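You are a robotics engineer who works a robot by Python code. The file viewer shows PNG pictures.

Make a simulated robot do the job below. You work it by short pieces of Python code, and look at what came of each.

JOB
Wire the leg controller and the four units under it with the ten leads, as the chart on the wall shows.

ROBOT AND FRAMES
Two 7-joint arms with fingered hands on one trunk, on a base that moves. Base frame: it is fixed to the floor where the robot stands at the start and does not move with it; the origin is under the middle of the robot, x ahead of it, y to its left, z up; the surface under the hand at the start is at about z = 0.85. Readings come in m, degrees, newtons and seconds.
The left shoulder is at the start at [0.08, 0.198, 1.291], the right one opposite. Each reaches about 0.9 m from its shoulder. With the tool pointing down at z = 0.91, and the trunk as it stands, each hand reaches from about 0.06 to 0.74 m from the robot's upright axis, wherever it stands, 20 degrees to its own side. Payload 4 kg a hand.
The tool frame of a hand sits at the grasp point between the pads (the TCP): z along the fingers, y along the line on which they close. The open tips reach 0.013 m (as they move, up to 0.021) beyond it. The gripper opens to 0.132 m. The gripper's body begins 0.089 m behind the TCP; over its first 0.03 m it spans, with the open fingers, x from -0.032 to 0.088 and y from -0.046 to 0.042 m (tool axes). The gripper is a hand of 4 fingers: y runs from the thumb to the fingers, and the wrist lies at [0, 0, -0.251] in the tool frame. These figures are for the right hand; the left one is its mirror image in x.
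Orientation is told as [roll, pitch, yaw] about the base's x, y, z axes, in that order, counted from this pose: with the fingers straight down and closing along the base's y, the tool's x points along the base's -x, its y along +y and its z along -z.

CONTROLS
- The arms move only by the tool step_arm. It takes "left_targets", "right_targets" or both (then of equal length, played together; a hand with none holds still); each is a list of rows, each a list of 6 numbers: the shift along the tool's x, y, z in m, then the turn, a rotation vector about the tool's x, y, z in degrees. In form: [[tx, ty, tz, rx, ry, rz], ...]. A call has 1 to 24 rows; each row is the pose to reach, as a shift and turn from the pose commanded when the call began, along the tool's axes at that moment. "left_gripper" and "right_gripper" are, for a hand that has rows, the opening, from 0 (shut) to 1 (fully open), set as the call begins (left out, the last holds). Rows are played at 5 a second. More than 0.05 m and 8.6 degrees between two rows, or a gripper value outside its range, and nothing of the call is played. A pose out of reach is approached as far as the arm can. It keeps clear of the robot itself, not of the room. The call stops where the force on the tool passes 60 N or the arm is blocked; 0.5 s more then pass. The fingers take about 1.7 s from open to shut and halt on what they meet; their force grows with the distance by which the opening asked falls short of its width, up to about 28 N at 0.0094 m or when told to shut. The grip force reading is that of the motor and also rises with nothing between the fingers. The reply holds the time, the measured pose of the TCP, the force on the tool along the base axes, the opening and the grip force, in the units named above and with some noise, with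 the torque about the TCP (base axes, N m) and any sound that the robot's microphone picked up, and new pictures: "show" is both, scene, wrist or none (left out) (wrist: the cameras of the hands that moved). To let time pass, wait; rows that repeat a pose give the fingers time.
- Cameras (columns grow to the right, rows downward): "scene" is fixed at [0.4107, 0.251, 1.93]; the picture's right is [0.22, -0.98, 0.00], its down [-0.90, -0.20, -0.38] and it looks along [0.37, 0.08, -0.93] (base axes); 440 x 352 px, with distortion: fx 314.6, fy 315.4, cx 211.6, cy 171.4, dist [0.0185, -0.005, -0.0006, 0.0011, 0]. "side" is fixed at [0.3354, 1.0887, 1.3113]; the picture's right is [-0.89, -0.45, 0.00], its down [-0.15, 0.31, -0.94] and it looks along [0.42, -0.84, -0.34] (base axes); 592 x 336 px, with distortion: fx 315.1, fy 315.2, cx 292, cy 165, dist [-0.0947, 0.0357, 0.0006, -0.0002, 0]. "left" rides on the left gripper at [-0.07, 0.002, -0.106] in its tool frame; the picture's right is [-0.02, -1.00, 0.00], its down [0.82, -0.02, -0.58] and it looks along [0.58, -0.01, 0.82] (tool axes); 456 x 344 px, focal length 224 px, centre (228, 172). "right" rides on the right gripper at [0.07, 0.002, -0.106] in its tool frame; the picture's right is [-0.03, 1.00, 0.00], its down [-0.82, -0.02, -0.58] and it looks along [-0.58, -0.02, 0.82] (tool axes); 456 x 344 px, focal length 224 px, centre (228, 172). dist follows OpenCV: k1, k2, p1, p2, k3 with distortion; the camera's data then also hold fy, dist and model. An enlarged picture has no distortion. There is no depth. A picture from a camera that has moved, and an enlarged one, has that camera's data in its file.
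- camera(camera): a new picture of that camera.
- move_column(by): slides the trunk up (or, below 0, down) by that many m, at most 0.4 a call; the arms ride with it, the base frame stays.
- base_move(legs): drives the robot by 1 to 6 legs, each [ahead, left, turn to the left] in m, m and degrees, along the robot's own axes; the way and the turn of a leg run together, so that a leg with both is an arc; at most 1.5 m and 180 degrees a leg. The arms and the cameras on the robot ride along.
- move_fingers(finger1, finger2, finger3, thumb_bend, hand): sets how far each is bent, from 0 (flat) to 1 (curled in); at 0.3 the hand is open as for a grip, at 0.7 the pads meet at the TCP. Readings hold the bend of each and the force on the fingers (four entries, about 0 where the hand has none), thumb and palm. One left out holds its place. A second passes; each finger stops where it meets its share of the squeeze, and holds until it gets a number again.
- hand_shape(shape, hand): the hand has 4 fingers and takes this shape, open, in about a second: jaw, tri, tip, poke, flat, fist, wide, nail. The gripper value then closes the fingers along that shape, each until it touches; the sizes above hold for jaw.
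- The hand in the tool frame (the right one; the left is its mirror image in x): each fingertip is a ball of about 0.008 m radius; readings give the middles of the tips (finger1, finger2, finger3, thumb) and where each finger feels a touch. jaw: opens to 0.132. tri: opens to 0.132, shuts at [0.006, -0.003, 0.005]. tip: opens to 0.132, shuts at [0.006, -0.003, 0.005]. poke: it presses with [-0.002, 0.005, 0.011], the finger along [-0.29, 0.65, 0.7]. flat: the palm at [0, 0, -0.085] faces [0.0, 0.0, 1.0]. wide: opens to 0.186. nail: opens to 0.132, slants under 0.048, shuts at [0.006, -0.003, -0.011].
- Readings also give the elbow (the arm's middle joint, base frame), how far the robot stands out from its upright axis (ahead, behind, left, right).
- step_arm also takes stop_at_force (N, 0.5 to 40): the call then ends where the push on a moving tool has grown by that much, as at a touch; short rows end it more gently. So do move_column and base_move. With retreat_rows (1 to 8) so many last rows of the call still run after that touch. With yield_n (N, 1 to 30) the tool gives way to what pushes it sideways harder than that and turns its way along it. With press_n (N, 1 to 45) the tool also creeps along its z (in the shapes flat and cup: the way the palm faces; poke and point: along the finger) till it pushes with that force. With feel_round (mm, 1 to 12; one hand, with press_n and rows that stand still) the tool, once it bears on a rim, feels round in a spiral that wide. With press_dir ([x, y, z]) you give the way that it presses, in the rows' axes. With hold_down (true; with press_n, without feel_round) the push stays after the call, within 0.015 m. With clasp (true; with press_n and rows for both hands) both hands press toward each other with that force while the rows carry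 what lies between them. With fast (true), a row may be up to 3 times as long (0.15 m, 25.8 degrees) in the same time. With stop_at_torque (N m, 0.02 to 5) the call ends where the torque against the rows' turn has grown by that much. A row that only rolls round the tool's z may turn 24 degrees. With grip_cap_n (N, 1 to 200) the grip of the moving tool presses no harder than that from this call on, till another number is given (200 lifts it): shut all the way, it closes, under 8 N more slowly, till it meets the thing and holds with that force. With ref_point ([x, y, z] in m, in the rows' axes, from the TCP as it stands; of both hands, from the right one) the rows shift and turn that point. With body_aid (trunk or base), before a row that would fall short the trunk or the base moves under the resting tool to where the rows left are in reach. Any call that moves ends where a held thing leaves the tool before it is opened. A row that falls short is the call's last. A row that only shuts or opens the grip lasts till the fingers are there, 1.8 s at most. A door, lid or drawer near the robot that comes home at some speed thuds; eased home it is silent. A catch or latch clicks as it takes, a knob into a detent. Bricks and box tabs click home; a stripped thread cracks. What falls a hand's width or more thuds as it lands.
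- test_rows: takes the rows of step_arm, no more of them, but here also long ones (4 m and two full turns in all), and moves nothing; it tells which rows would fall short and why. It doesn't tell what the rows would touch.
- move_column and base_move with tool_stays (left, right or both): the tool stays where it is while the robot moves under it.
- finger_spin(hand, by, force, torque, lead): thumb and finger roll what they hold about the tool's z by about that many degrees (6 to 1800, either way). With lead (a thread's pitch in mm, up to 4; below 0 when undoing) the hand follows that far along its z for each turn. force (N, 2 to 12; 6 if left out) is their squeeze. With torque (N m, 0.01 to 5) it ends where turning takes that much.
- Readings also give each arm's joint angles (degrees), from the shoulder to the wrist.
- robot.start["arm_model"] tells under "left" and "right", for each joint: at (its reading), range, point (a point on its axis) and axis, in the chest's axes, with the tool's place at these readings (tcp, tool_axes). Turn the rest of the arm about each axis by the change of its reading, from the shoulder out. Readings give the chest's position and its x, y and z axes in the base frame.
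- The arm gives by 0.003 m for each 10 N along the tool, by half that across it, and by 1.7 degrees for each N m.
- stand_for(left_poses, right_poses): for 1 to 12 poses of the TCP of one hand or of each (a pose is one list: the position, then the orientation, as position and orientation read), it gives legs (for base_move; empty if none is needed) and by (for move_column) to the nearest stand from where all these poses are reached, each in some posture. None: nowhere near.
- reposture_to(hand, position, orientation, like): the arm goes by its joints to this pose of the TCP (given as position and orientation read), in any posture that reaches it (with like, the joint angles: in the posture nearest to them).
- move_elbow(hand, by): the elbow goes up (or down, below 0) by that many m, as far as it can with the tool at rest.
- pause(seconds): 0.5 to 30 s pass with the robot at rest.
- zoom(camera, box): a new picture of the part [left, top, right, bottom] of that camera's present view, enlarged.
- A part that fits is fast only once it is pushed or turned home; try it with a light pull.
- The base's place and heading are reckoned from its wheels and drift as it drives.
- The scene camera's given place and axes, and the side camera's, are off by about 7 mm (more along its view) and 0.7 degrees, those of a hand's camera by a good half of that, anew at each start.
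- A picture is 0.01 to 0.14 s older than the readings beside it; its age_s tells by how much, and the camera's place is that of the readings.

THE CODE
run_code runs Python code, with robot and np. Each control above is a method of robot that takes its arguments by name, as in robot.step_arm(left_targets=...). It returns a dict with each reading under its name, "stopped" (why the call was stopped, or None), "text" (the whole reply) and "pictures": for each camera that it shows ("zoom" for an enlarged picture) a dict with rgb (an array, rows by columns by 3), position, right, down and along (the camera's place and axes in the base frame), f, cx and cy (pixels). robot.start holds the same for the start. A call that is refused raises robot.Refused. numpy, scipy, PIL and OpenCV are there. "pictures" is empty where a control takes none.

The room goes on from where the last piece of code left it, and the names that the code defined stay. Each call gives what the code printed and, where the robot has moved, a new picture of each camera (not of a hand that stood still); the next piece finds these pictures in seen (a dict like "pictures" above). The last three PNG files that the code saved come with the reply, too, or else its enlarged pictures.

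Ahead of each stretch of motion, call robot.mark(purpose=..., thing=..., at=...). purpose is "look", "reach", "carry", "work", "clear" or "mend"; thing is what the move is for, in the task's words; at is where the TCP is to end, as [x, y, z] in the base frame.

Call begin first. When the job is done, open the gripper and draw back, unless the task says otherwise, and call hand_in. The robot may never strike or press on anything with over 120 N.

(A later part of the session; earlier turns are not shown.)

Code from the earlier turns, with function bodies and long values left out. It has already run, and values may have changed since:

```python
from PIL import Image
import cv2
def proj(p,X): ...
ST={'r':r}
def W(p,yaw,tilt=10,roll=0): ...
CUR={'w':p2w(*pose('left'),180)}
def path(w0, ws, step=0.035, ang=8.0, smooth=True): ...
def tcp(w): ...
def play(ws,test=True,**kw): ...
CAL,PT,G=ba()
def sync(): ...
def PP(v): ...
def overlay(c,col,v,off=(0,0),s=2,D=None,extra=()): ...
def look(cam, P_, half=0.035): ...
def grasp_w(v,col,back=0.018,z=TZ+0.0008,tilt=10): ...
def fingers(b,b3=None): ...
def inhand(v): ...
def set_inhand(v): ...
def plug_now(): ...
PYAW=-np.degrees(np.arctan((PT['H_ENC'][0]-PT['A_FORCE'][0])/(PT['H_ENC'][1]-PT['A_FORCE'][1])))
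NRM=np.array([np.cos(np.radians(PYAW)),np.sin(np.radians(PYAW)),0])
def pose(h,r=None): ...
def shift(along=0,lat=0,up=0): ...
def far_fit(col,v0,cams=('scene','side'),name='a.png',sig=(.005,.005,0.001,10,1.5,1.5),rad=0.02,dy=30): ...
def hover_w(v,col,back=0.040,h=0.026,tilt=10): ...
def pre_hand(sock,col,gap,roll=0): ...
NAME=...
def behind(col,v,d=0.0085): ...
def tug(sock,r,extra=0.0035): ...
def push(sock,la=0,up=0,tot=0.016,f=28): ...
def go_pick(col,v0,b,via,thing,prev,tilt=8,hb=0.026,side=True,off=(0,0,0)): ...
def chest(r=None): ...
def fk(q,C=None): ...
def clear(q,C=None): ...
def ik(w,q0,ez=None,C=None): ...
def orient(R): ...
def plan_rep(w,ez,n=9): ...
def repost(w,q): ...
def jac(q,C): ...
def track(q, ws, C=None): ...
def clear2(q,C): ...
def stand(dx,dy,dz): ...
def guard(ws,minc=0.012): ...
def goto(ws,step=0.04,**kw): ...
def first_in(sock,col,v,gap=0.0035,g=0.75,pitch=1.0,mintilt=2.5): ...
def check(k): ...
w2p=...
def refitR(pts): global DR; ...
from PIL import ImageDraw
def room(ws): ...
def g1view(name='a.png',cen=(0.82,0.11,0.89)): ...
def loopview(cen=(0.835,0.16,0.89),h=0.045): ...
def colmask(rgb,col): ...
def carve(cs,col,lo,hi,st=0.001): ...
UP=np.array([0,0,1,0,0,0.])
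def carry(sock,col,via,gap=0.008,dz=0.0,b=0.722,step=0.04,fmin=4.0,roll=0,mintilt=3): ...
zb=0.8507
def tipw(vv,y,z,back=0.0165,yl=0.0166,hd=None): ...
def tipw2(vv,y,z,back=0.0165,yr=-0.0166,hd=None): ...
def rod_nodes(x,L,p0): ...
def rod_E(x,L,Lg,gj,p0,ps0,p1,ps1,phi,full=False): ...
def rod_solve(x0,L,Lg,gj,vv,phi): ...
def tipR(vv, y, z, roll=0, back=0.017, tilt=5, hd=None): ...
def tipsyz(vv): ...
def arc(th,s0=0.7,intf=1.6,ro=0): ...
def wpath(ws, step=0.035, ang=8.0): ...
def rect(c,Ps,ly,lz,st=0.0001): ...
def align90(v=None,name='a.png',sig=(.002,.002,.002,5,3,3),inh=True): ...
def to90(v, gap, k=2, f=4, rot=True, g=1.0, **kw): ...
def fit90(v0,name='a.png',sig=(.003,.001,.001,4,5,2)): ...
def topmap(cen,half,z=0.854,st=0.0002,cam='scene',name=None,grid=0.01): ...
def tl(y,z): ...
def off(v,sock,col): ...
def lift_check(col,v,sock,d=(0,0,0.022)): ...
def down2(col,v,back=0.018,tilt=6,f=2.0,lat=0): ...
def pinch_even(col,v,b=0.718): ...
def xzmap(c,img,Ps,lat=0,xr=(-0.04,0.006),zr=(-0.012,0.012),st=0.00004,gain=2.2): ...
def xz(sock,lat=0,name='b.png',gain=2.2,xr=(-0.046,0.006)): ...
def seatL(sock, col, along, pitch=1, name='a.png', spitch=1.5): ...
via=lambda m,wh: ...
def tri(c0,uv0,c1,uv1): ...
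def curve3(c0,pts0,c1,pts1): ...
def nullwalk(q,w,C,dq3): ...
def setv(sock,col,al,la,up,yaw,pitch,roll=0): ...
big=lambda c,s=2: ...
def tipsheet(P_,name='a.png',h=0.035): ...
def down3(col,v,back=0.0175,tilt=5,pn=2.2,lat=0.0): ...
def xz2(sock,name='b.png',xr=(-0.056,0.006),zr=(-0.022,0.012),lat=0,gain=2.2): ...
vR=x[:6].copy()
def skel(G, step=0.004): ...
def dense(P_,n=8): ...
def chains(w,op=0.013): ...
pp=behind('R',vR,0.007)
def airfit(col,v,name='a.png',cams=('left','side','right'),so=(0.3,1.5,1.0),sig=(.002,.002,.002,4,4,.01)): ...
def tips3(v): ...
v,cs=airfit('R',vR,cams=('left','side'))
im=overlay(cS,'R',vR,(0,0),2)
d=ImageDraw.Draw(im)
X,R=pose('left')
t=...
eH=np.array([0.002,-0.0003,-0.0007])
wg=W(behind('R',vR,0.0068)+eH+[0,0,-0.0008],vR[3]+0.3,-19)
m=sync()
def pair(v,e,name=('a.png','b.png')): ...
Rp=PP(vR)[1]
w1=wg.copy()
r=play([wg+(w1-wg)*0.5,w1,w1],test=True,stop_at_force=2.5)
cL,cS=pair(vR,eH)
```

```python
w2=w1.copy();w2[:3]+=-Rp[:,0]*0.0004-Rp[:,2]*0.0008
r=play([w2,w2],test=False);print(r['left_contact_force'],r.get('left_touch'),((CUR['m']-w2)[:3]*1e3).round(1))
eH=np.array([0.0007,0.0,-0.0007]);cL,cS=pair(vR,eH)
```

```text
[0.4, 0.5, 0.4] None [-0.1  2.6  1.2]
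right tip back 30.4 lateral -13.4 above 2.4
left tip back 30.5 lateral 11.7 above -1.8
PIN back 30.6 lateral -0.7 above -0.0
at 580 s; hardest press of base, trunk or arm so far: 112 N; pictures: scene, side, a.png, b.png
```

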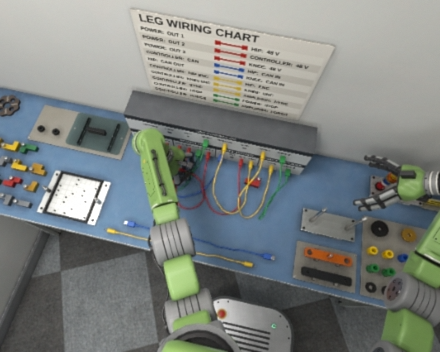

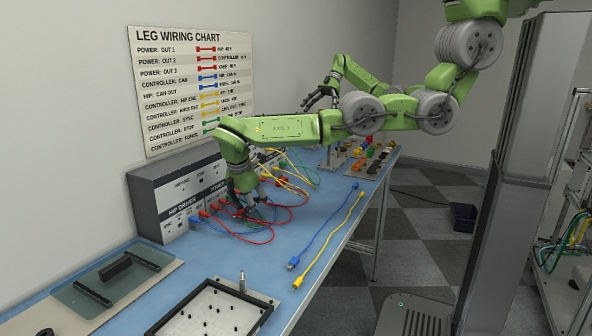

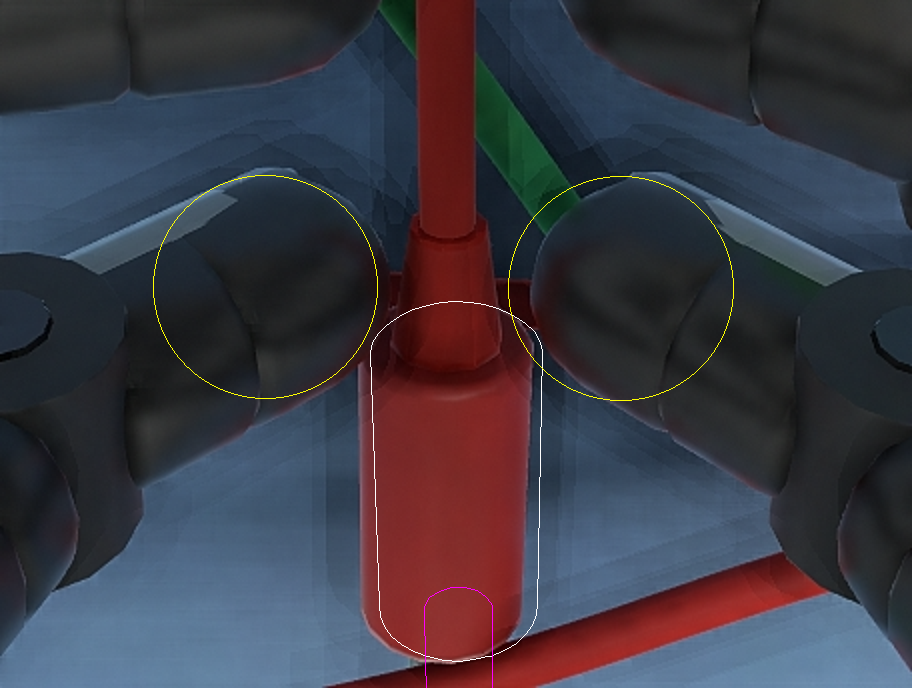

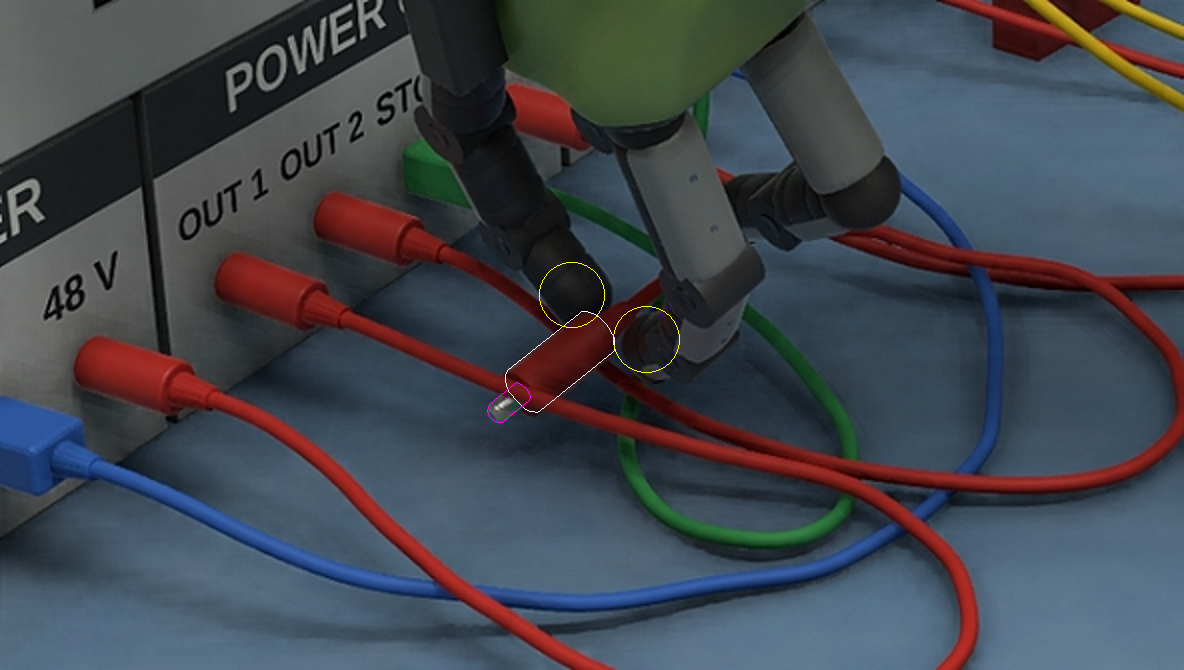

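```python
prevS=cS['rgb'].copy();prevL=cL
w3=w2.copy();w3[:3]+=-Rp[:,2]*0.0013-Rp[:,1]*0.0003
r=play([w3,w3],test=False);print(r['left_contact_force'],r.get('left_touch'),((CUR['m']-w3)[:3]*1e3).round(1))
eH=np.array([0.0013,0.0,-0.0007]);cL,cS=pair(vR,eH)
def tm(a,b,box,s=4,rng=12):
    x0,y0,x1,y1=box;A=cv2.resize(a,None,fx=s,fy=s,interpolation=cv2.INTER_CUBIC);B=cv2.resize(b,None,fx=s,fy=s,interpolation=cv2.INTER_CUBIC)
    T=A[y0*s:y1*s,x0*s:x1*s];S_=B[(y0-rng)*s:(y1+rng)*s,(x0-rng)*s:(x1+rng)*s];R_=cv2.matchTemplate(S_,T,cv2.TM_CCOEFF_NORMED);j,i=np.unravel_index(R_.argmax(),R_.shape);return np.array([i/s-rng,j/s-rng])*2,round(float(R_.max()),2)
print('finger',tm(prevS,cS['rgb'],(328,125,372,185)),'plug',tm(prevS,cS['rgb'],(240,170,292,215)),'fixed',tm(prevS,cS['rgb'],(100,115,165,165)))
```

```text
[0.8, -0.2, 0.0] None [-1.   1.3  1.3]
right tip back 32.1 lateral -12.5 above 0.9
left tip back 32.0 lateral 12.6 above -3.3
PIN back 32.2 lateral 0.2 above -1.6
finger (array([0.5, 5.5]), 0.98) plug (array([-0.5,  1.5]), 0.97) fixed (array([0., 0.]), 1.0)
at 580 s; hardest press of base, trunk or arm so far: 112 N; pictures: scene, side, a.png, b.png
```

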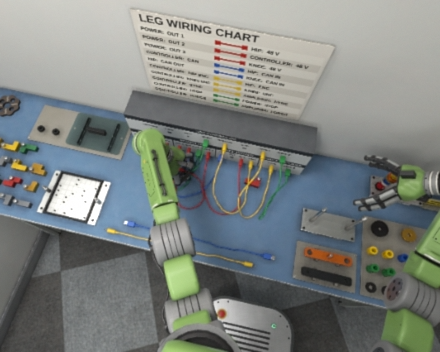

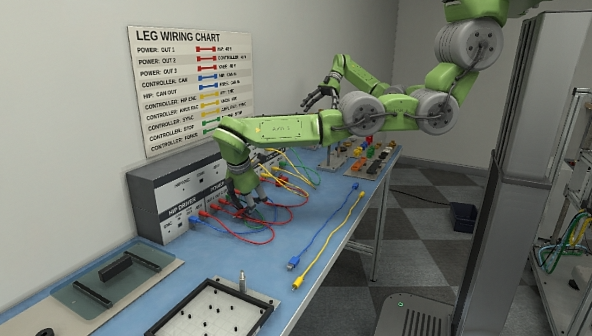

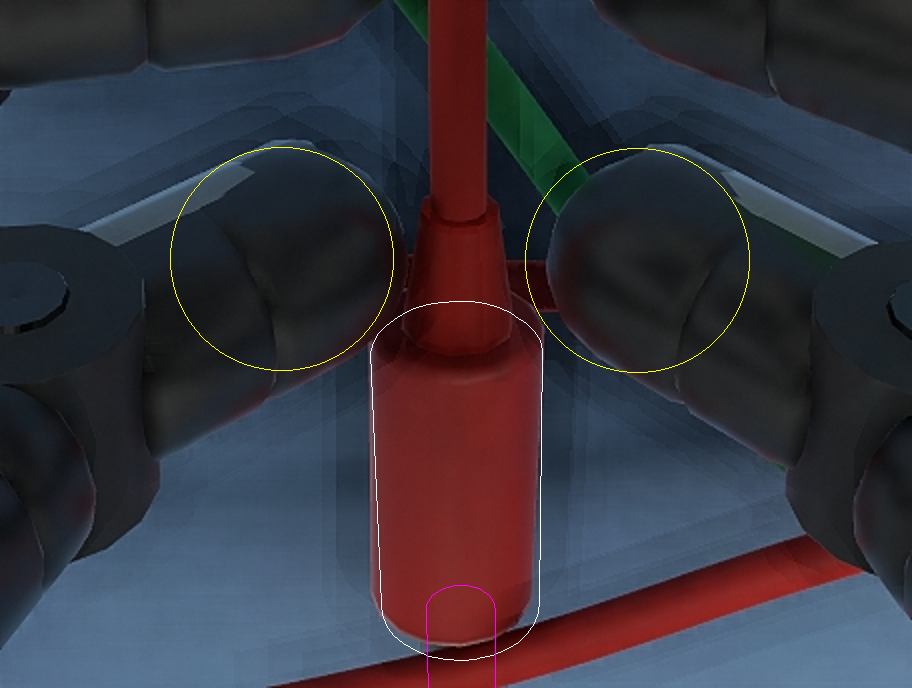

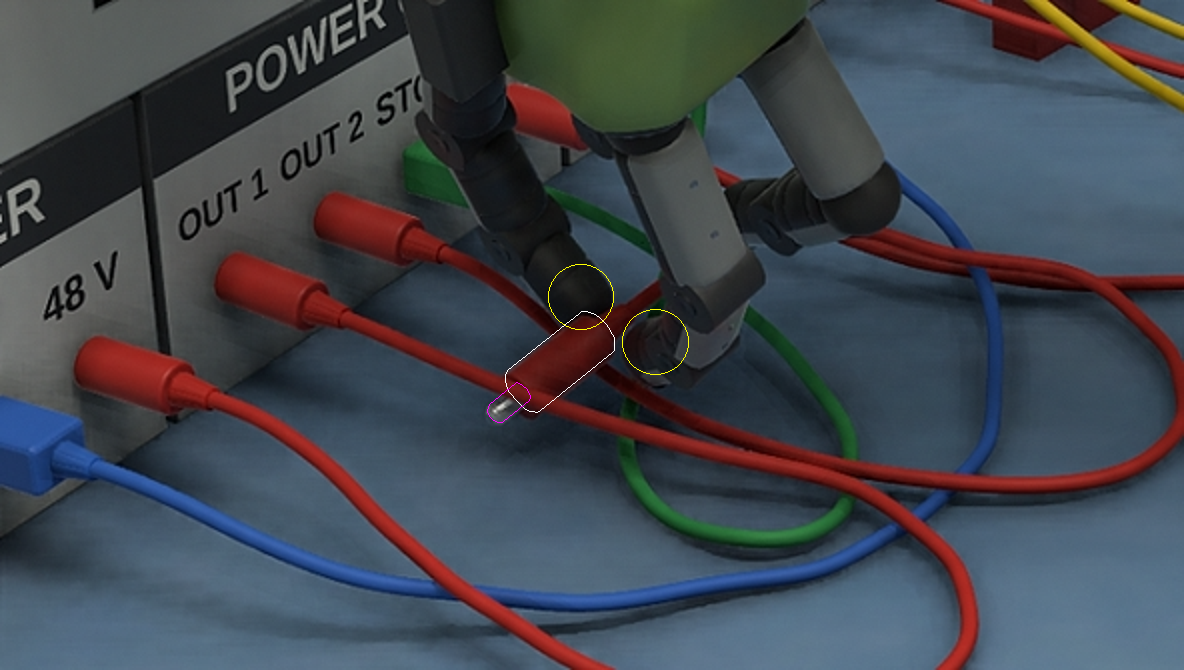

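```python
prevS=cS['rgb'].copy()
r=fingers(0.742);print(r['left_finger forces'],r['left_fingertips'][1:3],r.get('left_touch'),r['left_contact_force'],r['left_bend'])
cL,cS=pair(vR,eH);print('plug',tm(prevS,cS['rgb'],(240,170,292,215)))
```

```text
[0.0, 7.9, 7.8, 0.1, 0.0, 0.1] [[0.0176, 0.0094, 0.0026], [0.0187, -0.009, 0.0039]] [None, [0.0187, 0.0034, 0.0039], [0.0187, -0.0029, 0.003], None] [-0.1, 0.1, 0.3] [0.73, 0.7, 0.7, 0.57]
right tip back 32.6 lateral -8.6 above 2.6
left tip back 31.0 lateral 9.2 above -2.2
PIN back 32.1 lateral 0.2 above -1.5
plug (array([0.5, 3.5]), 0.96)
at 581 s; hardest press of base, trunk or arm so far: 112 N; pictures: scene, side, a.png, b.png
```

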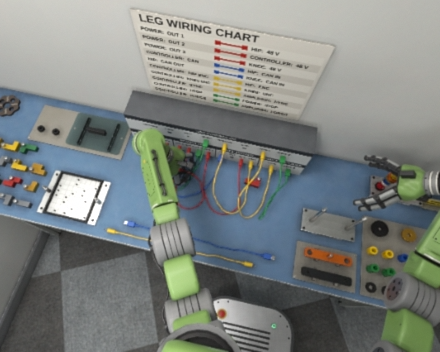

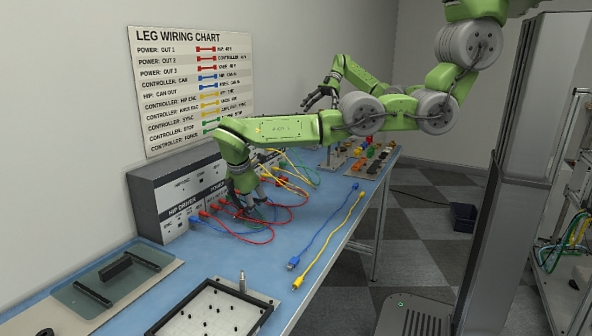

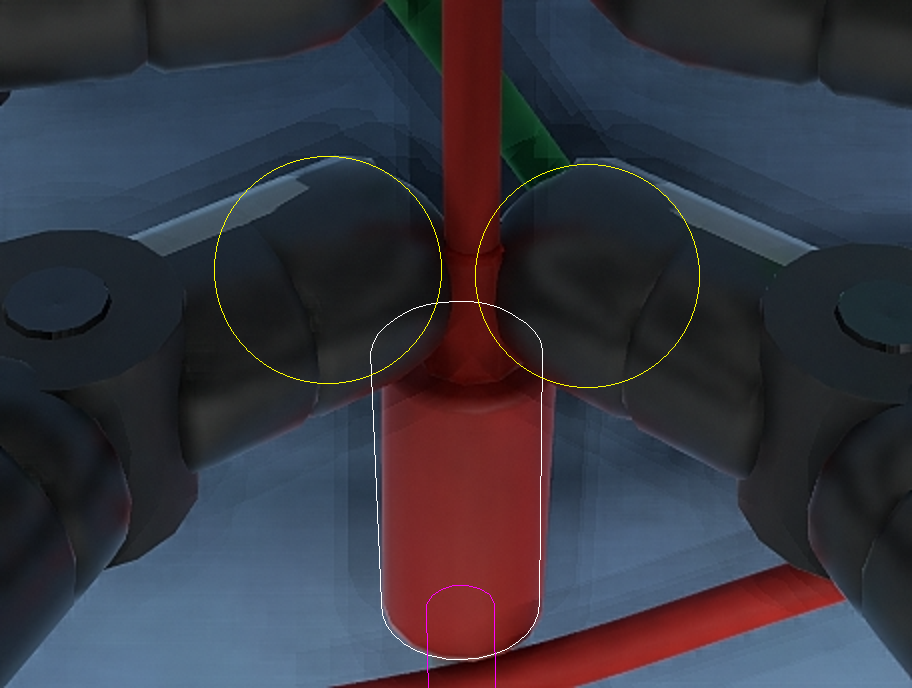

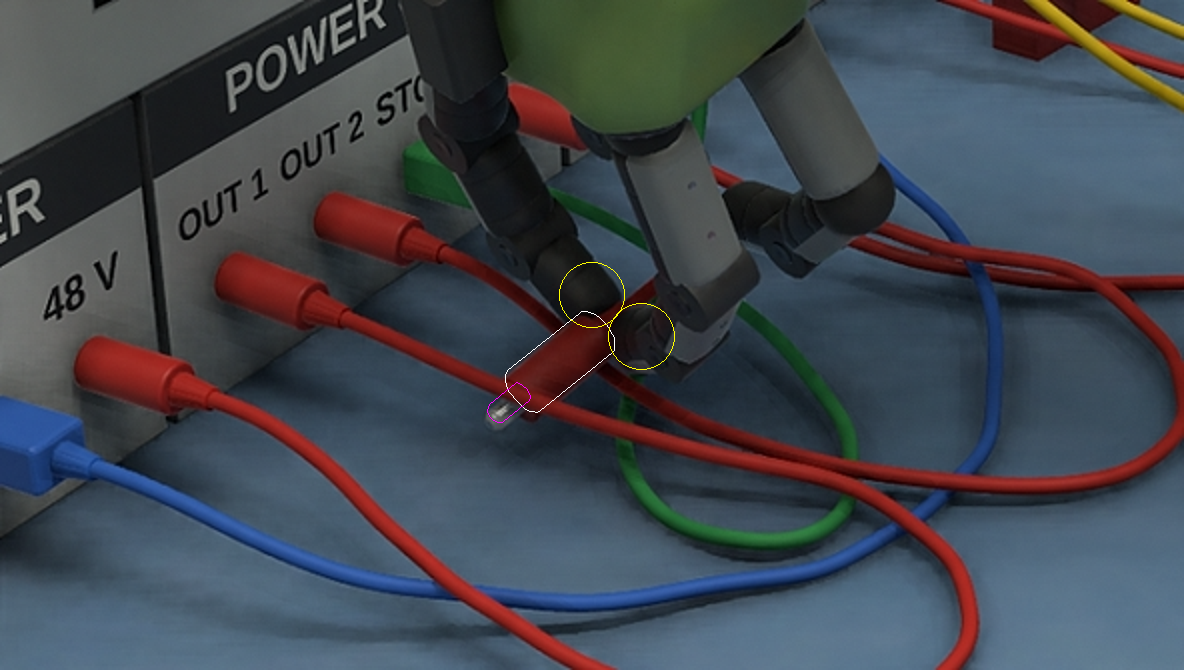

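```python
v=vR.copy();v[4]=-15.5;v[:3]=behind('R',vR,0.0068)+eH+Rp[:,1]*0.0007+PP(v)[1][:,0]*0.0335;set_inhand(v);print(CUR['ih'][0],v)
m=sync();robot.mark(purpose='carry',thing='red lead plug to '+NAME['C_48'],at=tcp(W(PT['C_48']-NRM*0.05,PYAW,-3)))
sh=lambda d:np.r_[d,0,0,0]
P=[m+sh(-Rp[:,0]*0.005+[0,0,0.001]),m+sh(-Rp[:,0]*0.009+[0,0,0.004]),m+sh(-Rp[:,0]*0.008+[0,0,0.014]),m+sh(-Rp[:,0]*0.003+[0,0,0.03]),m+sh([0,0.003,0.048])+[0,0,0,-3,3,4]];guard(P)
r=play(P,test=False);print(r['left_contact_force'],r['left_finger forces'][1:3],r['left_fingertips'][1:3],r.get('left_touch'))
v,cs=airfit('R',plug_now(),cams=('left','side','right'),sig=(.002,.002,.002,4,8,.01));tips3(v);print(CUR['m'])
```

```text
[ 0.0511 -0.0016  0.0013] [  0.8252   0.4543   0.8664  77.7531 -15.5      0.    ]
column room min 172 mm at row 3/5, end q [  27.   28.   56.    8.   58. -120.   -1.] max err 0.1
[0.5, -0.2, -0.6] [7.8, 7.8] [[0.0188, 0.0077, 0.0027], [0.0187, -0.009, 0.0039]] [None, [0.0194, 0.0035, 0.0033], [0.0182, -0.0027, 0.0027], None]
plug [  0.8259   0.457    0.9156  73.5674 -13.3213   4.0327] [73, 78, 5] 0.1 offs [ 0.  -0.  -0.9 -0.4 -0.1 -0.1]
right tip back 33.3 lateral -8.1 above 2.1
left tip back 33.4 lateral 8.0 above -2.4
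PIN back 34.2 lateral -1.0 above -1.7
[  0.8173   0.4245   0.9218  75.196  -15.7676  -7.1488]
at 583 s; hardest press of base, trunk or arm so far: 112 N; pictures: scene, left, side, a.png
```

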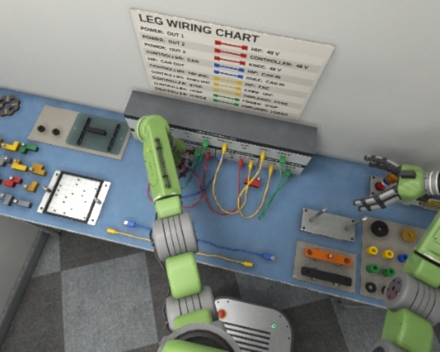

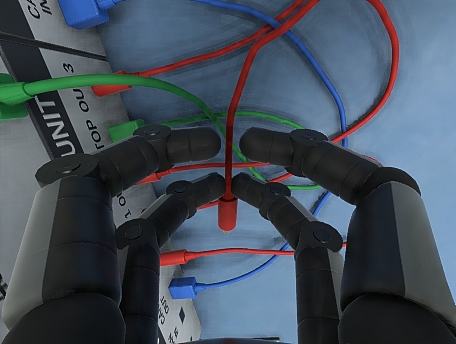

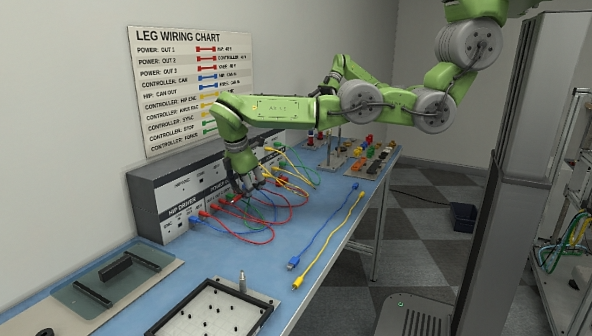

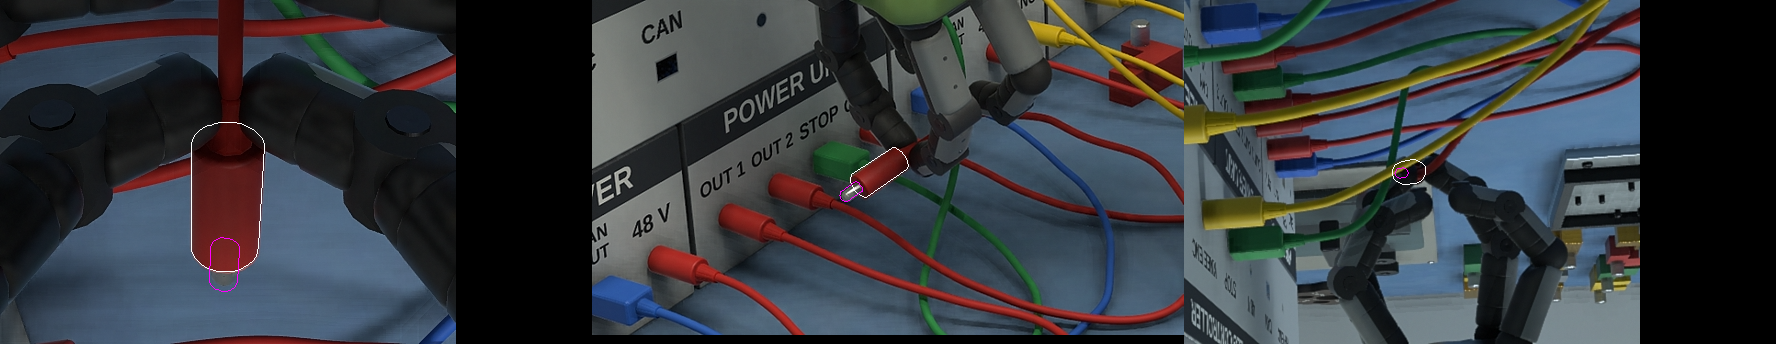

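```python
set_inhand(v)
wt=pre_hand('C_48','R',0.008,0);print(wt)
v=carry('C_48','R',lambda wt:[W([0.808,0.432,0.955],55,-10,-3),W([0.805,0.424,0.974],5,wt[4]),wt+shift(-0.025,0,0.001)],gap=0.008,step=0.03,fmin=0,mintilt=-8)
print(ST['r']['left_joint angles'],(CUR['m']-CUR['w'])[:3]*1e3);xz('C_48',xr=(-0.062,0.004))
```

```text
[ 0.8564  0.4203  0.9695 -0.9697 -2.3491 -0.    ]
column room min 166 mm at row 9/11, end q [  19.   34.   45.   23.   48. -132.  -62.] max err 0.1
arrived [-0.2, 0.0, -0.7] [0.0, 7.8, 7.8, 0.0, 0.1, 0.0] [[0.0188, 0.0077, 0.0027], [0.0187, -0.009, 0.0039]] [None, [0.0193, 0.0021, 0.0032], [0.0193, -0.0032, 0.0027], None] [ 0.8564  0.4203  0.9695 -0.9697 -2.3491 -0.    ]
selfloc [-0.96, ('sock', np.float64(-0.82))] area 1.12 e mm [ 0.2  0.8 -1.1]
no sleeve seen
angles [-0.  -2.3 11.3] moved in hand [-0.2  0.5 -1.4] [ 0.9 -2.3 -0. ] [75, 70] 0.19 offs [ 0.3  2.2  0.  -0. ] [ 0.22 -0.34]
TIP from socket mm: along -6.5 lateral -0.5 up -1.1
[18.9, 33.8, 46.1, 23.2, 48.3, -132.8, -61.5] [ 1.9027 -0.4541 -0.463 ]
at 586 s; hardest press of base, trunk or arm so far: 112 N; pictures: scene, left, side, a.png, b.png
```

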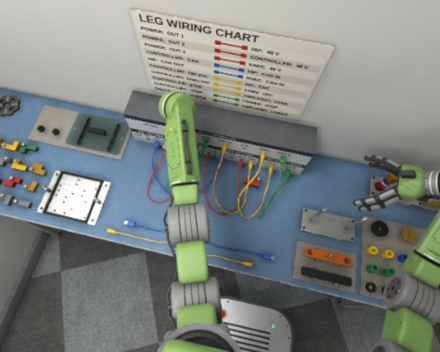

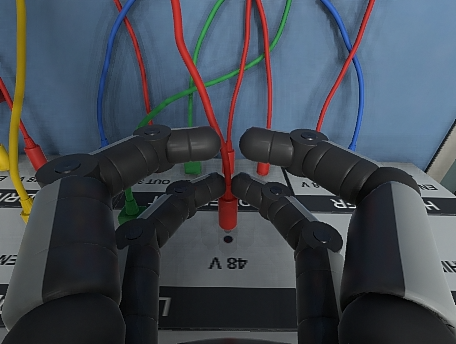

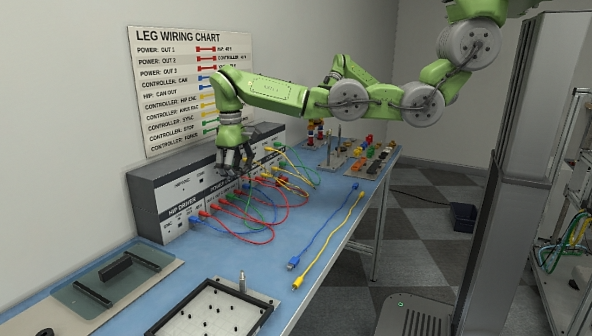

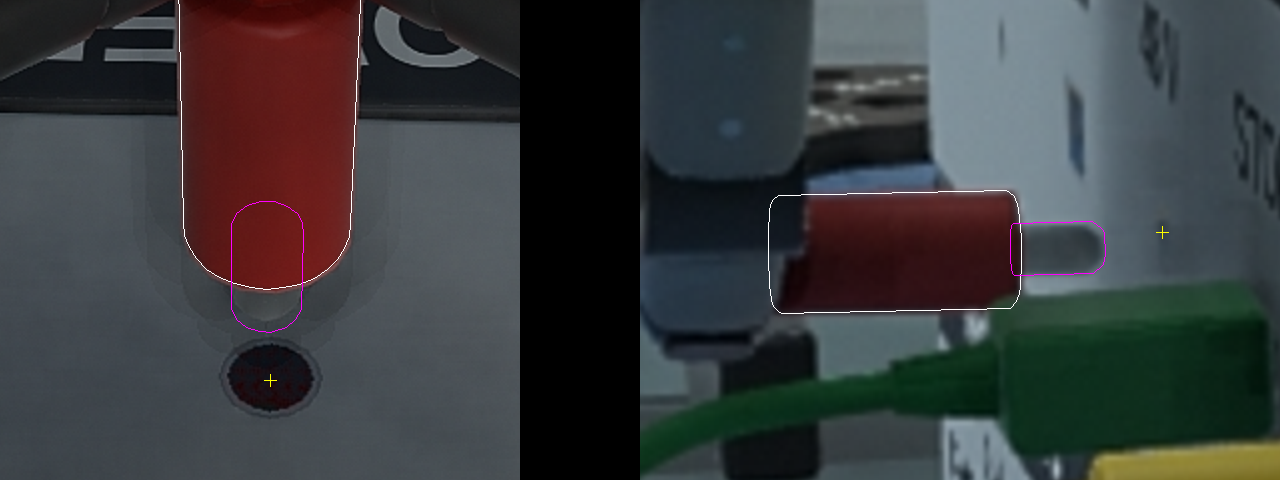

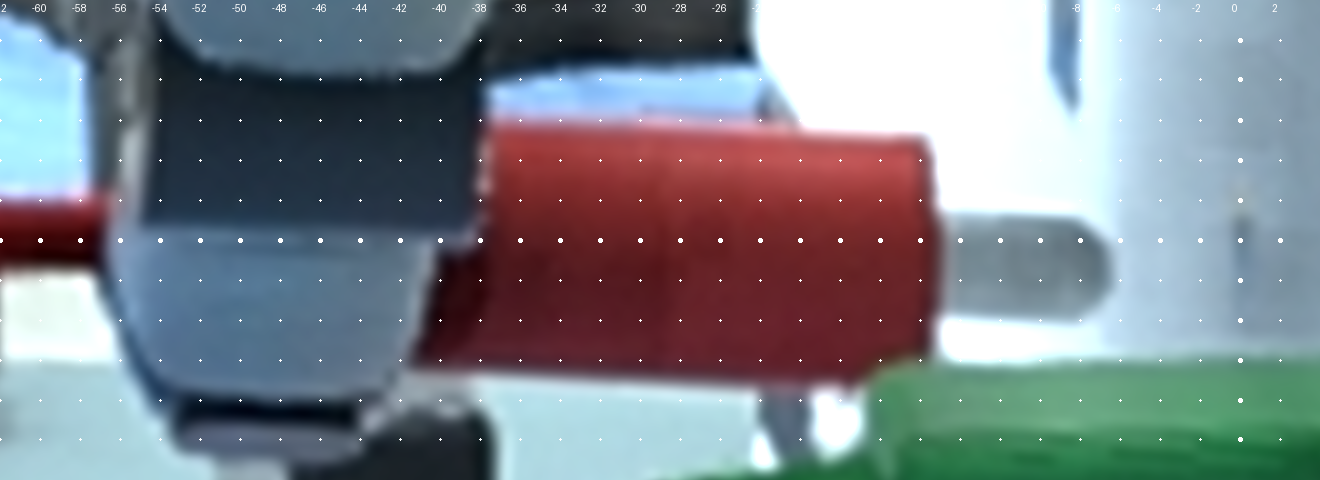

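```python
w0=CUR['w'].copy();m=CUR['m'].copy()
robot.mark(purpose='work',thing='plug into '+NAME['C_48'],at=tcp(m+shift(0.016)))
tgt=w0+shift(0.0056,0.0002,-0.0002);tgt[4]+=2.0
r=play([w0+(tgt-w0)*0.6,tgt],test=False,stop_at_force=2.5);print(r['left_contact_force'],r['left_finger forces'][1:3],((CUR['m']-m)[:3]*1e3).round(1),((CUR['m']-tgt)*[1e3,1e3,1e3,1,1,1]).round(1))
xz('C_48',xr=(-0.062,0.004));c0=look('left',PT['C_48']-NRM*0.012,0.026);Image.fromarray(c0['rgb']).save('a.png')
```

```text
[0.4, 0.1, -0.1] [7.8, 7.8] [ 4.4 -0.7 -0.4] [ 0.7 -1.3 -0.7  0.1  0.1 -0.2]
at 587 s; hardest press of base, trunk or arm so far: 112 N; pictures: scene, left, side, b.png, a.png
```

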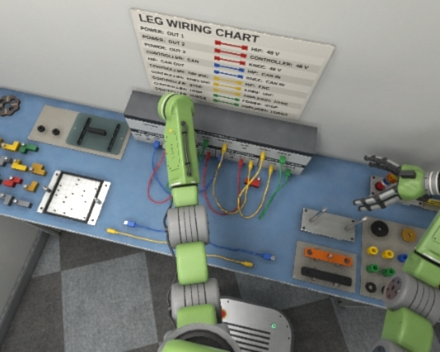

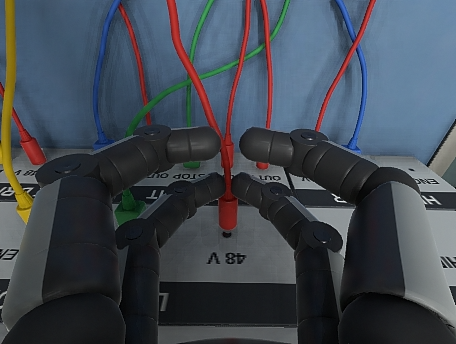

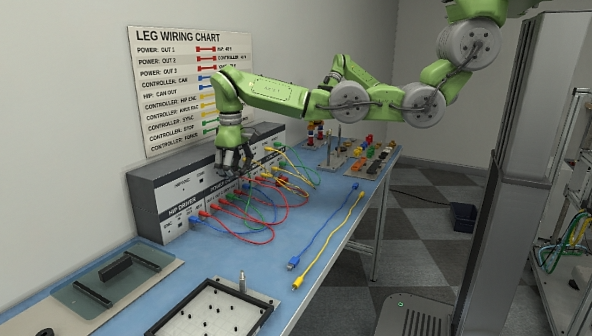

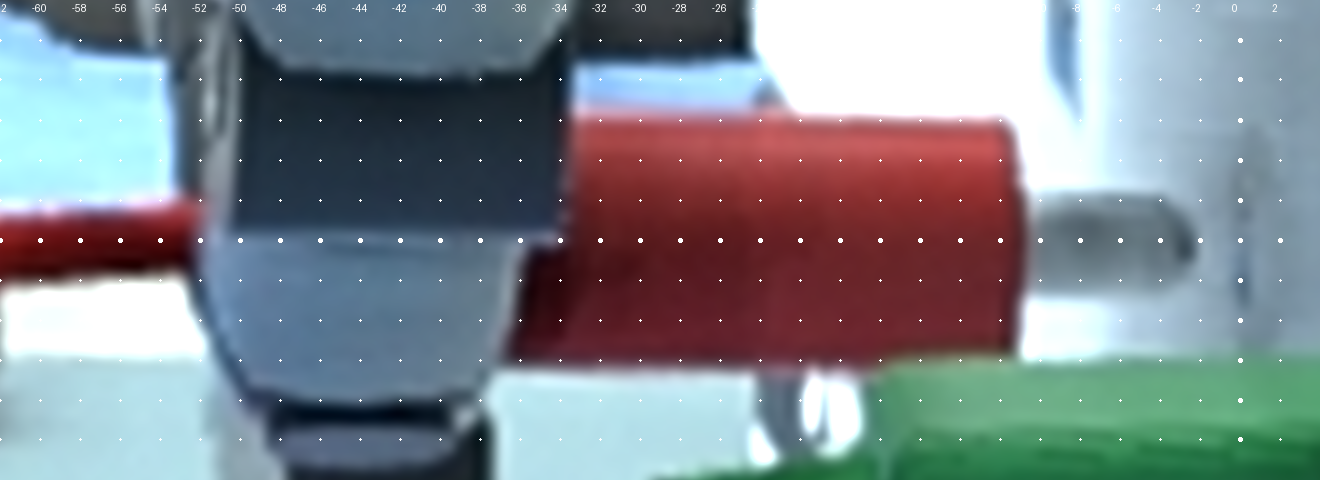

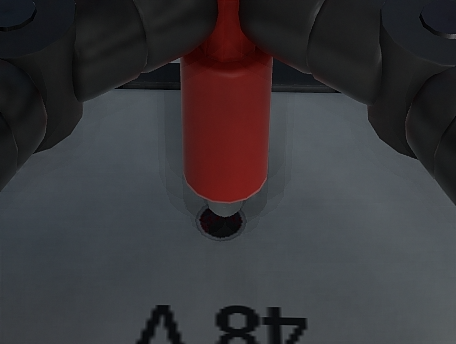

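```python
w0=CUR['w'].copy();m=CUR['m'].copy()
r=play([w0+shift(d,-0.0006,0.0001+max(0,d-0.005)*0.15) for d in (0.0015,0.0035,0.0055,0.0075,0.009)],test=False,stop_at_force=9);print(r['left_contact_force'],r['left_finger forces'][1:3],r.get('left_touch'),((CUR['m']-m)[:3]*1e3).round(1))
xz('C_48',xr=(-0.056,0.006));c0=look('left',PT['C_48']-NRM*0.012,0.026);Image.fromarray(c0['rgb']).save('a.png')
```

```text
[-5.7, 0.1, 0.9] [8.6, 8.4] [None, [0.0193, 0.0032, 0.0034], [0.0189, -0.0031, 0.0036], None] [ 7.7  1.5 -0.1]
at 589 s; hardest press of base, trunk or arm so far: 112 N; pictures: scene, left, side, b.png, a.png
```

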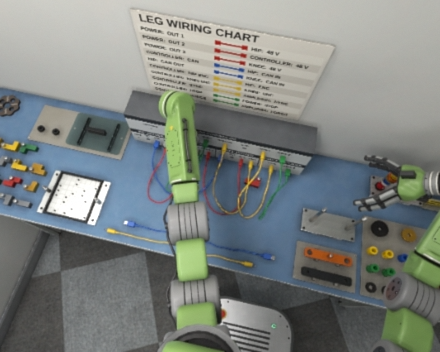

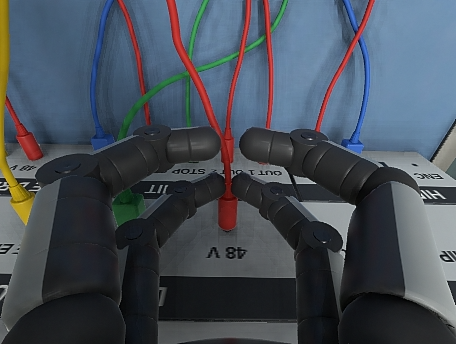

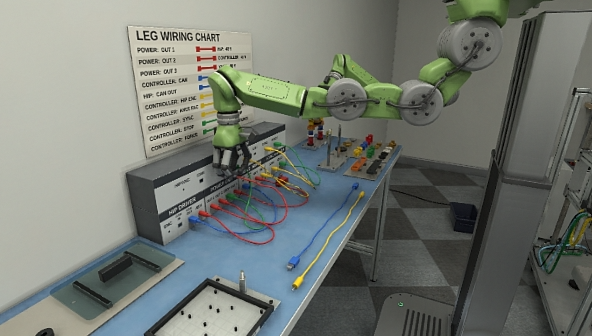

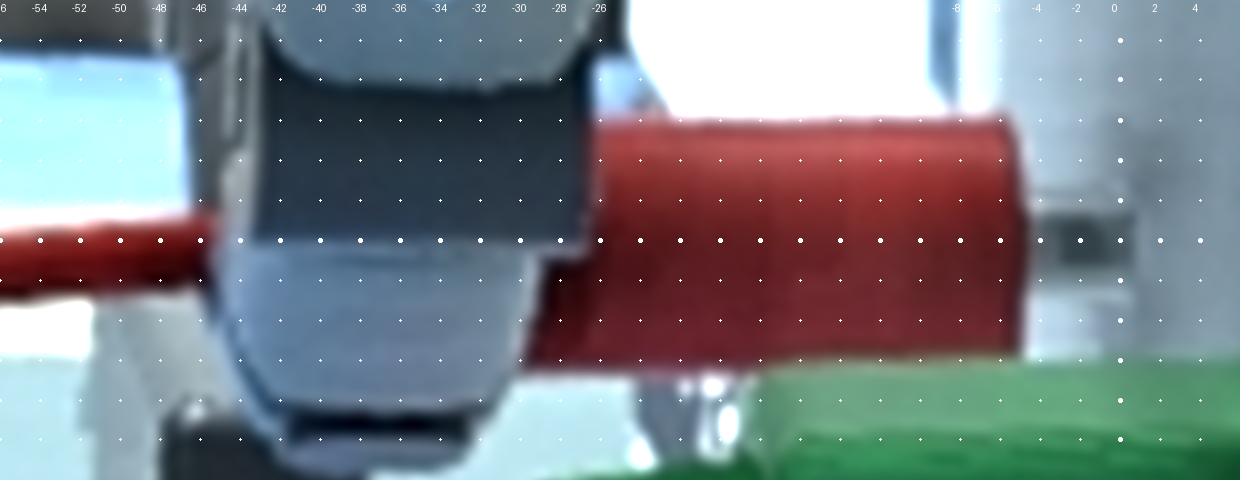

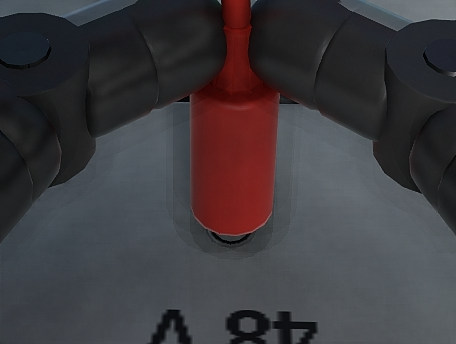

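```python
r=push('C_48',0,0,0.0125,28);print([l for l in r['text'].split('\n') if 'heard' in l])
xz('C_48',xr=(-0.056,0.006),name='a.png')
if 'snap' in r['text']:
    r=tug('C_48',r,0.0025);xz('C_48',xr=(-0.056,0.006))
```

```text
t 589.8 stopped: None
   contact_force [-13.7, -1.2, -0.7]
   finger forces [0.1, 10.6, 9.1, 0.0, 0.0, 0.0]
   fingertips [[-0.0182, 0.0126, -0.0106], [0.0179, 0.0085, 0.0032], [0.0175, -0.0079, 0.003], [-0.0181, -0.012, -0.0109]]
  >> heard: snap
  >> hardest press of base, trunk or arm so far: 112 N
  >> stops so far: 1
moved [6.5 0.1 0.2] asked [12.5 -0.2  1.9]
['heard: snap']
pull [3.5, 1.1, -1.6] [7.3, 8.3] []
at 591 s; hardest press of base, trunk or arm so far: 112 N; pictures: scene, left, side, a.png, b.png
```

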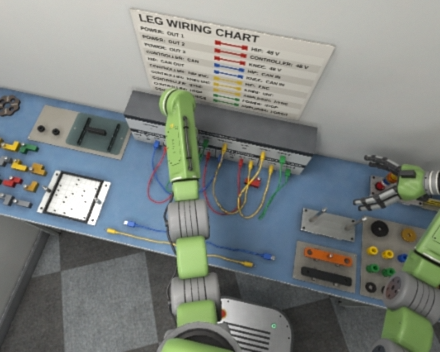

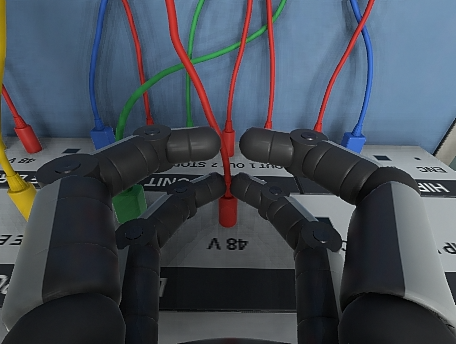

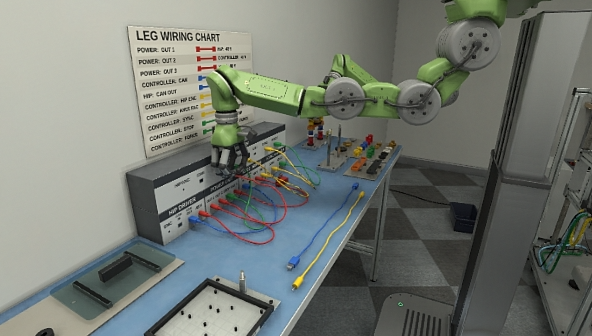

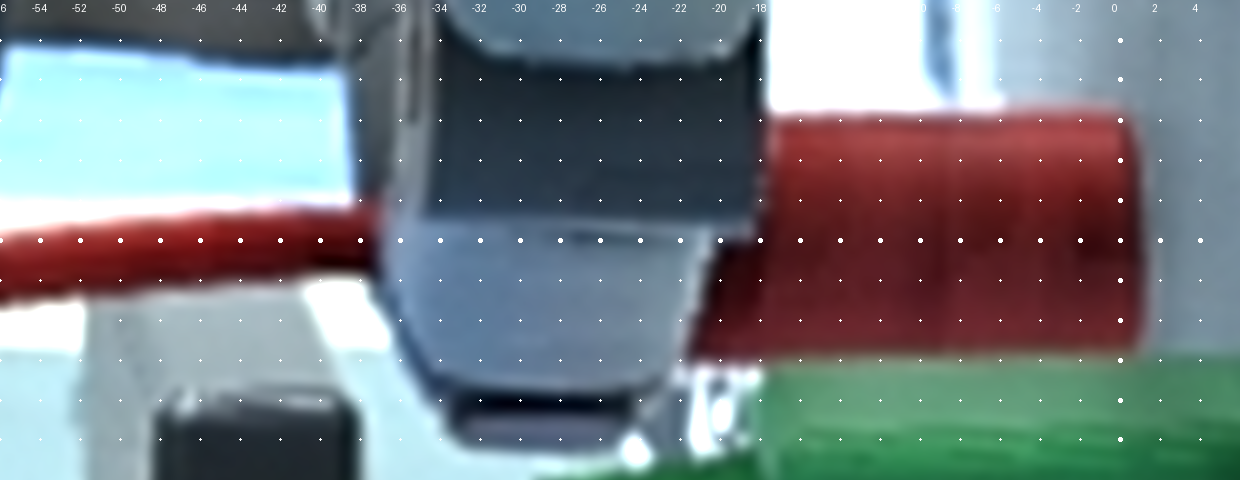

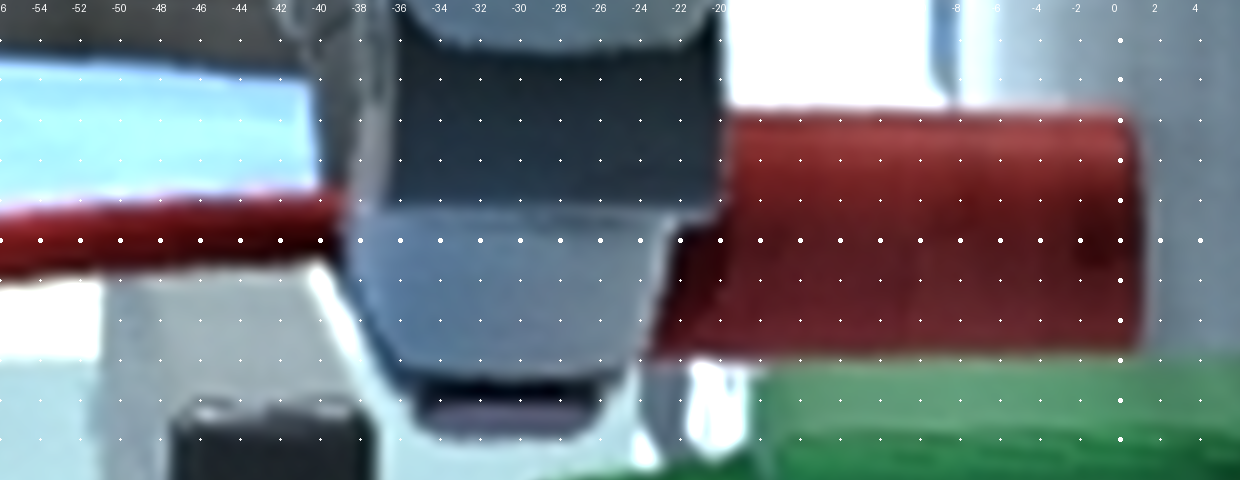

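```python
vB2L=far_fit('B',np.r_[0.595,0.565,zb+0.006,90,0,0],rad=0.008,dy=8,name='a.png')
vY3L=far_fit('Y',np.r_[0.556,0.621,zb+0.0063,90,0,0],rad=0.008,dy=8,name='b.png')
q=np.array(ST['r']['left_joint angles']);m=sync();C0=chest();print(C0[0],ST['r']['robot x, y, heading'] if 'robot x, y, heading' in ST['r'] else '')
def Cat(dx,dy,dz=0): return (C0[0]+np.array([dx,dy,dz]),)+tuple(C0[1:])
def ev(q,w0,ws,C):
    P=path(w0,ws,step=0.035);o=track(q,P,C);return o[-1][0],min(a[2] for a in o)*1e3,max(a[1] for a in o)
gB=grasp_w(vB2L,'B',tilt=6);gY=grasp_w(vY3L,'Y',tilt=6);wI=W(PT['H_IN']-NRM*0.019,PYAW,5);wE=W(PT['H_ENC']-NRM*0.022,PYAW,5,-10);wH=W(PT['C_HIPENC']-NRM*0.022,PYAW,5);wC=W(PT['C_CAN']-NRM*0.019,PYAW,5)
for dx,dy,dz in ((0,0,0),(0,0,-0.1),(0.02,0,0),(0.02,0,-0.1),(0.04,0,0),(0,0.03,0),(0,0.03,-0.1),(0.02,0.03,0),(0.02,0.03,-0.1),(-0.02,0.06,-0.1),(0,0.06,0),(0.022,0.114,0)):
    C=Cat(dx,dy,dz);q0=track(q,[m]*4,C)[-1][0];v1=W([0.78,0.48,0.98],30,5)
    qb,cb,eb=ev(q0,m,[v1,gB+UP*0.04,gB],C);qy,cy,ey=ev(q0,m,[v1,gY+UP*0.04,gY],C)
    out=[]
    for wt in (wI,wE,wH,wC):
        qi,ci,ei=ev(qb,gB,[gB+UP*0.04,wt+shift(-0.08,0,0.02),wt],C);out.append('%3.0f/%3.0f e%.0f'%(qi[2],qi[3],ei))
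    print((dx,dy,dz),'B2L %.0f Y3L %.0f'%(cb,cy),out)
```

```text
plug [ 0.5935  0.5632  0.8572 89.0584 -0.4627 -0.1305] edges [92, 77] res 0.18 q 0.34
plug [ 0.5566  0.6215  0.8569 88.5197 -1.032   0.112 ] edges [100, 94] res 0.09 q 0.43
[0.2361 0.0361 1.3289] [0.2297, 0.0353, 0.4]
(0, 0, 0) B2L 28 Y3L 43 ['-13/ 18 e24', '-14/ 16 e65', ' 15/ 18 e0', ' 33/ 23 e0']
(0, 0, -0.1) B2L 27 Y3L 43 [' -8/ 25 e2', ' -9/ 23 e46', ' 15/ 28 e0', ' 31/ 32 e0']
(0.02, 0, 0) B2L 18 Y3L 36 ['-13/ 17 e8', '-14/ 16 e51', ' 26/ 21 e0', ' 40/ 26 e0']
(0.02, 0, -0.1) B2L 21 Y3L 40 [' 10/ 26 e0', '-14/ 16 e32', ' 21/ 35 e0', ' 35/ 38 e0']
(0.04, 0, 0) B2L 13 Y3L 30 ['  9/ 17 e0', '-14/ 16 e37', ' 35/ 24 e0', ' 47/ 28 e0']
(0, 0.03, 0) B2L 15 Y3L 26 ['-12/ 18 e10', ' -9/ 24 e48', ' 25/ 21 e0', ' 38/ 24 e0']
(0, 0.03, -0.1) B2L 18 Y3L 30 ['  8/ 27 e0', '-14/ 17 e29', ' 18/ 36 e0', ' 30/ 39 e0']
(0.02, 0.03, 0) B2L 2 Y3L 20 ['  9/ 16 e0', '-14/ 17 e35', ' 34/ 23 e0', ' 45/ 27 e0']
(0.02, 0.03, -0.1) B2L 10 Y3L 26 [' 13/ 37 e0', '-11/ 21 e14', ' 23/ 42 e0', ' 39/ 40 e0']
(-0.02, 0.06, -0.1) B2L 26 Y3L 21 ['  5/ 26 e0', '-13/ 17 e29', ' 14/ 37 e0', ' 25/ 40 e0']
(0, 0.06, 0) B2L 12 Y3L 10 ['  5/ 15 e0', ' -9/ 24 e33', ' 33/ 22 e0', ' 43/ 25 e0']
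(0.022, 0.114, 0) B2L -16 Y3L -19 [' 35/ 23 e0', ' 13/ 16 e0', ' 50/ 27 e0', ' 57/ 28 e0']
at 591 s; hardest press of base, trunk or arm so far: 112 N; pictures: a.png, b.png
```

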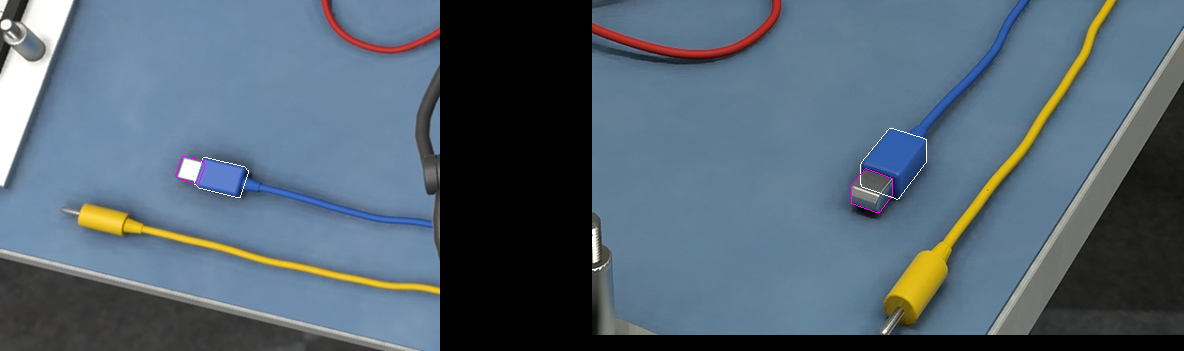

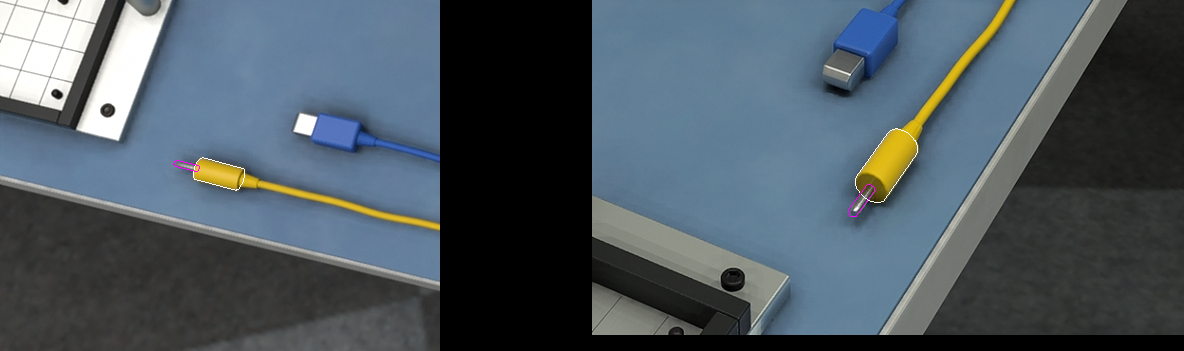

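```python
m=sync();wh=hover_w(vB2L,'B',back=0.026,h=0.028,tilt=6)
viaB=lambda m,wh:[m+[-0.012,0,0.03,0,0,0],W([0.78,0.48,1.0],25,5),W([0.66,0.555,0.935],72,6)]
P=path(m,viaB(m,wh)+[wh],step=0.04);o=track(ST['r']['left_joint angles'],P);print([round(a[2]*1e3) for a in o])
v=go_pick('B',vB2L,0.638,viaB,'blue lead plug for HIP CAN IN','red plug in CONTROLLER 48 V',tilt=6)
print(v,inhand(v),ST['r']['left_joint angles'],clear2(np.array(ST['r']['left_joint angles']),chest()))
```

```text
[192, 169, 149, 131, 117, 105, 94, 82, 71, 58, 40, 21]
column room min 23 mm at row 12/12, end q [  42.  -28.   82.   47.   37. -121.   -3.] max err 0.1
[-0.9, -0.5, 0.9] [[0.0175, 0.0204, 0.0049], [0.018, -0.0203, 0.0046]]
plug [ 0.5936  0.5629  0.857  89.3117 -0.4306 -0.2988] edges [72, 77] res 0.15 offs [0.4 0.3]
[ 0.5936  0.5629  0.857  89.3117 -0.4306 -0.2988] (array([ 0.0234, -0.0004, -0.031 ]), np.float64(0.22766357778255042)) [42.7, -27.2, 80.5, 50.0, 38.2, -122.8, -2.3] 0.024086722511568744
at 595 s; hardest press of base, trunk or arm so far: 112 N; pictures: scene, left, side, a.png
```

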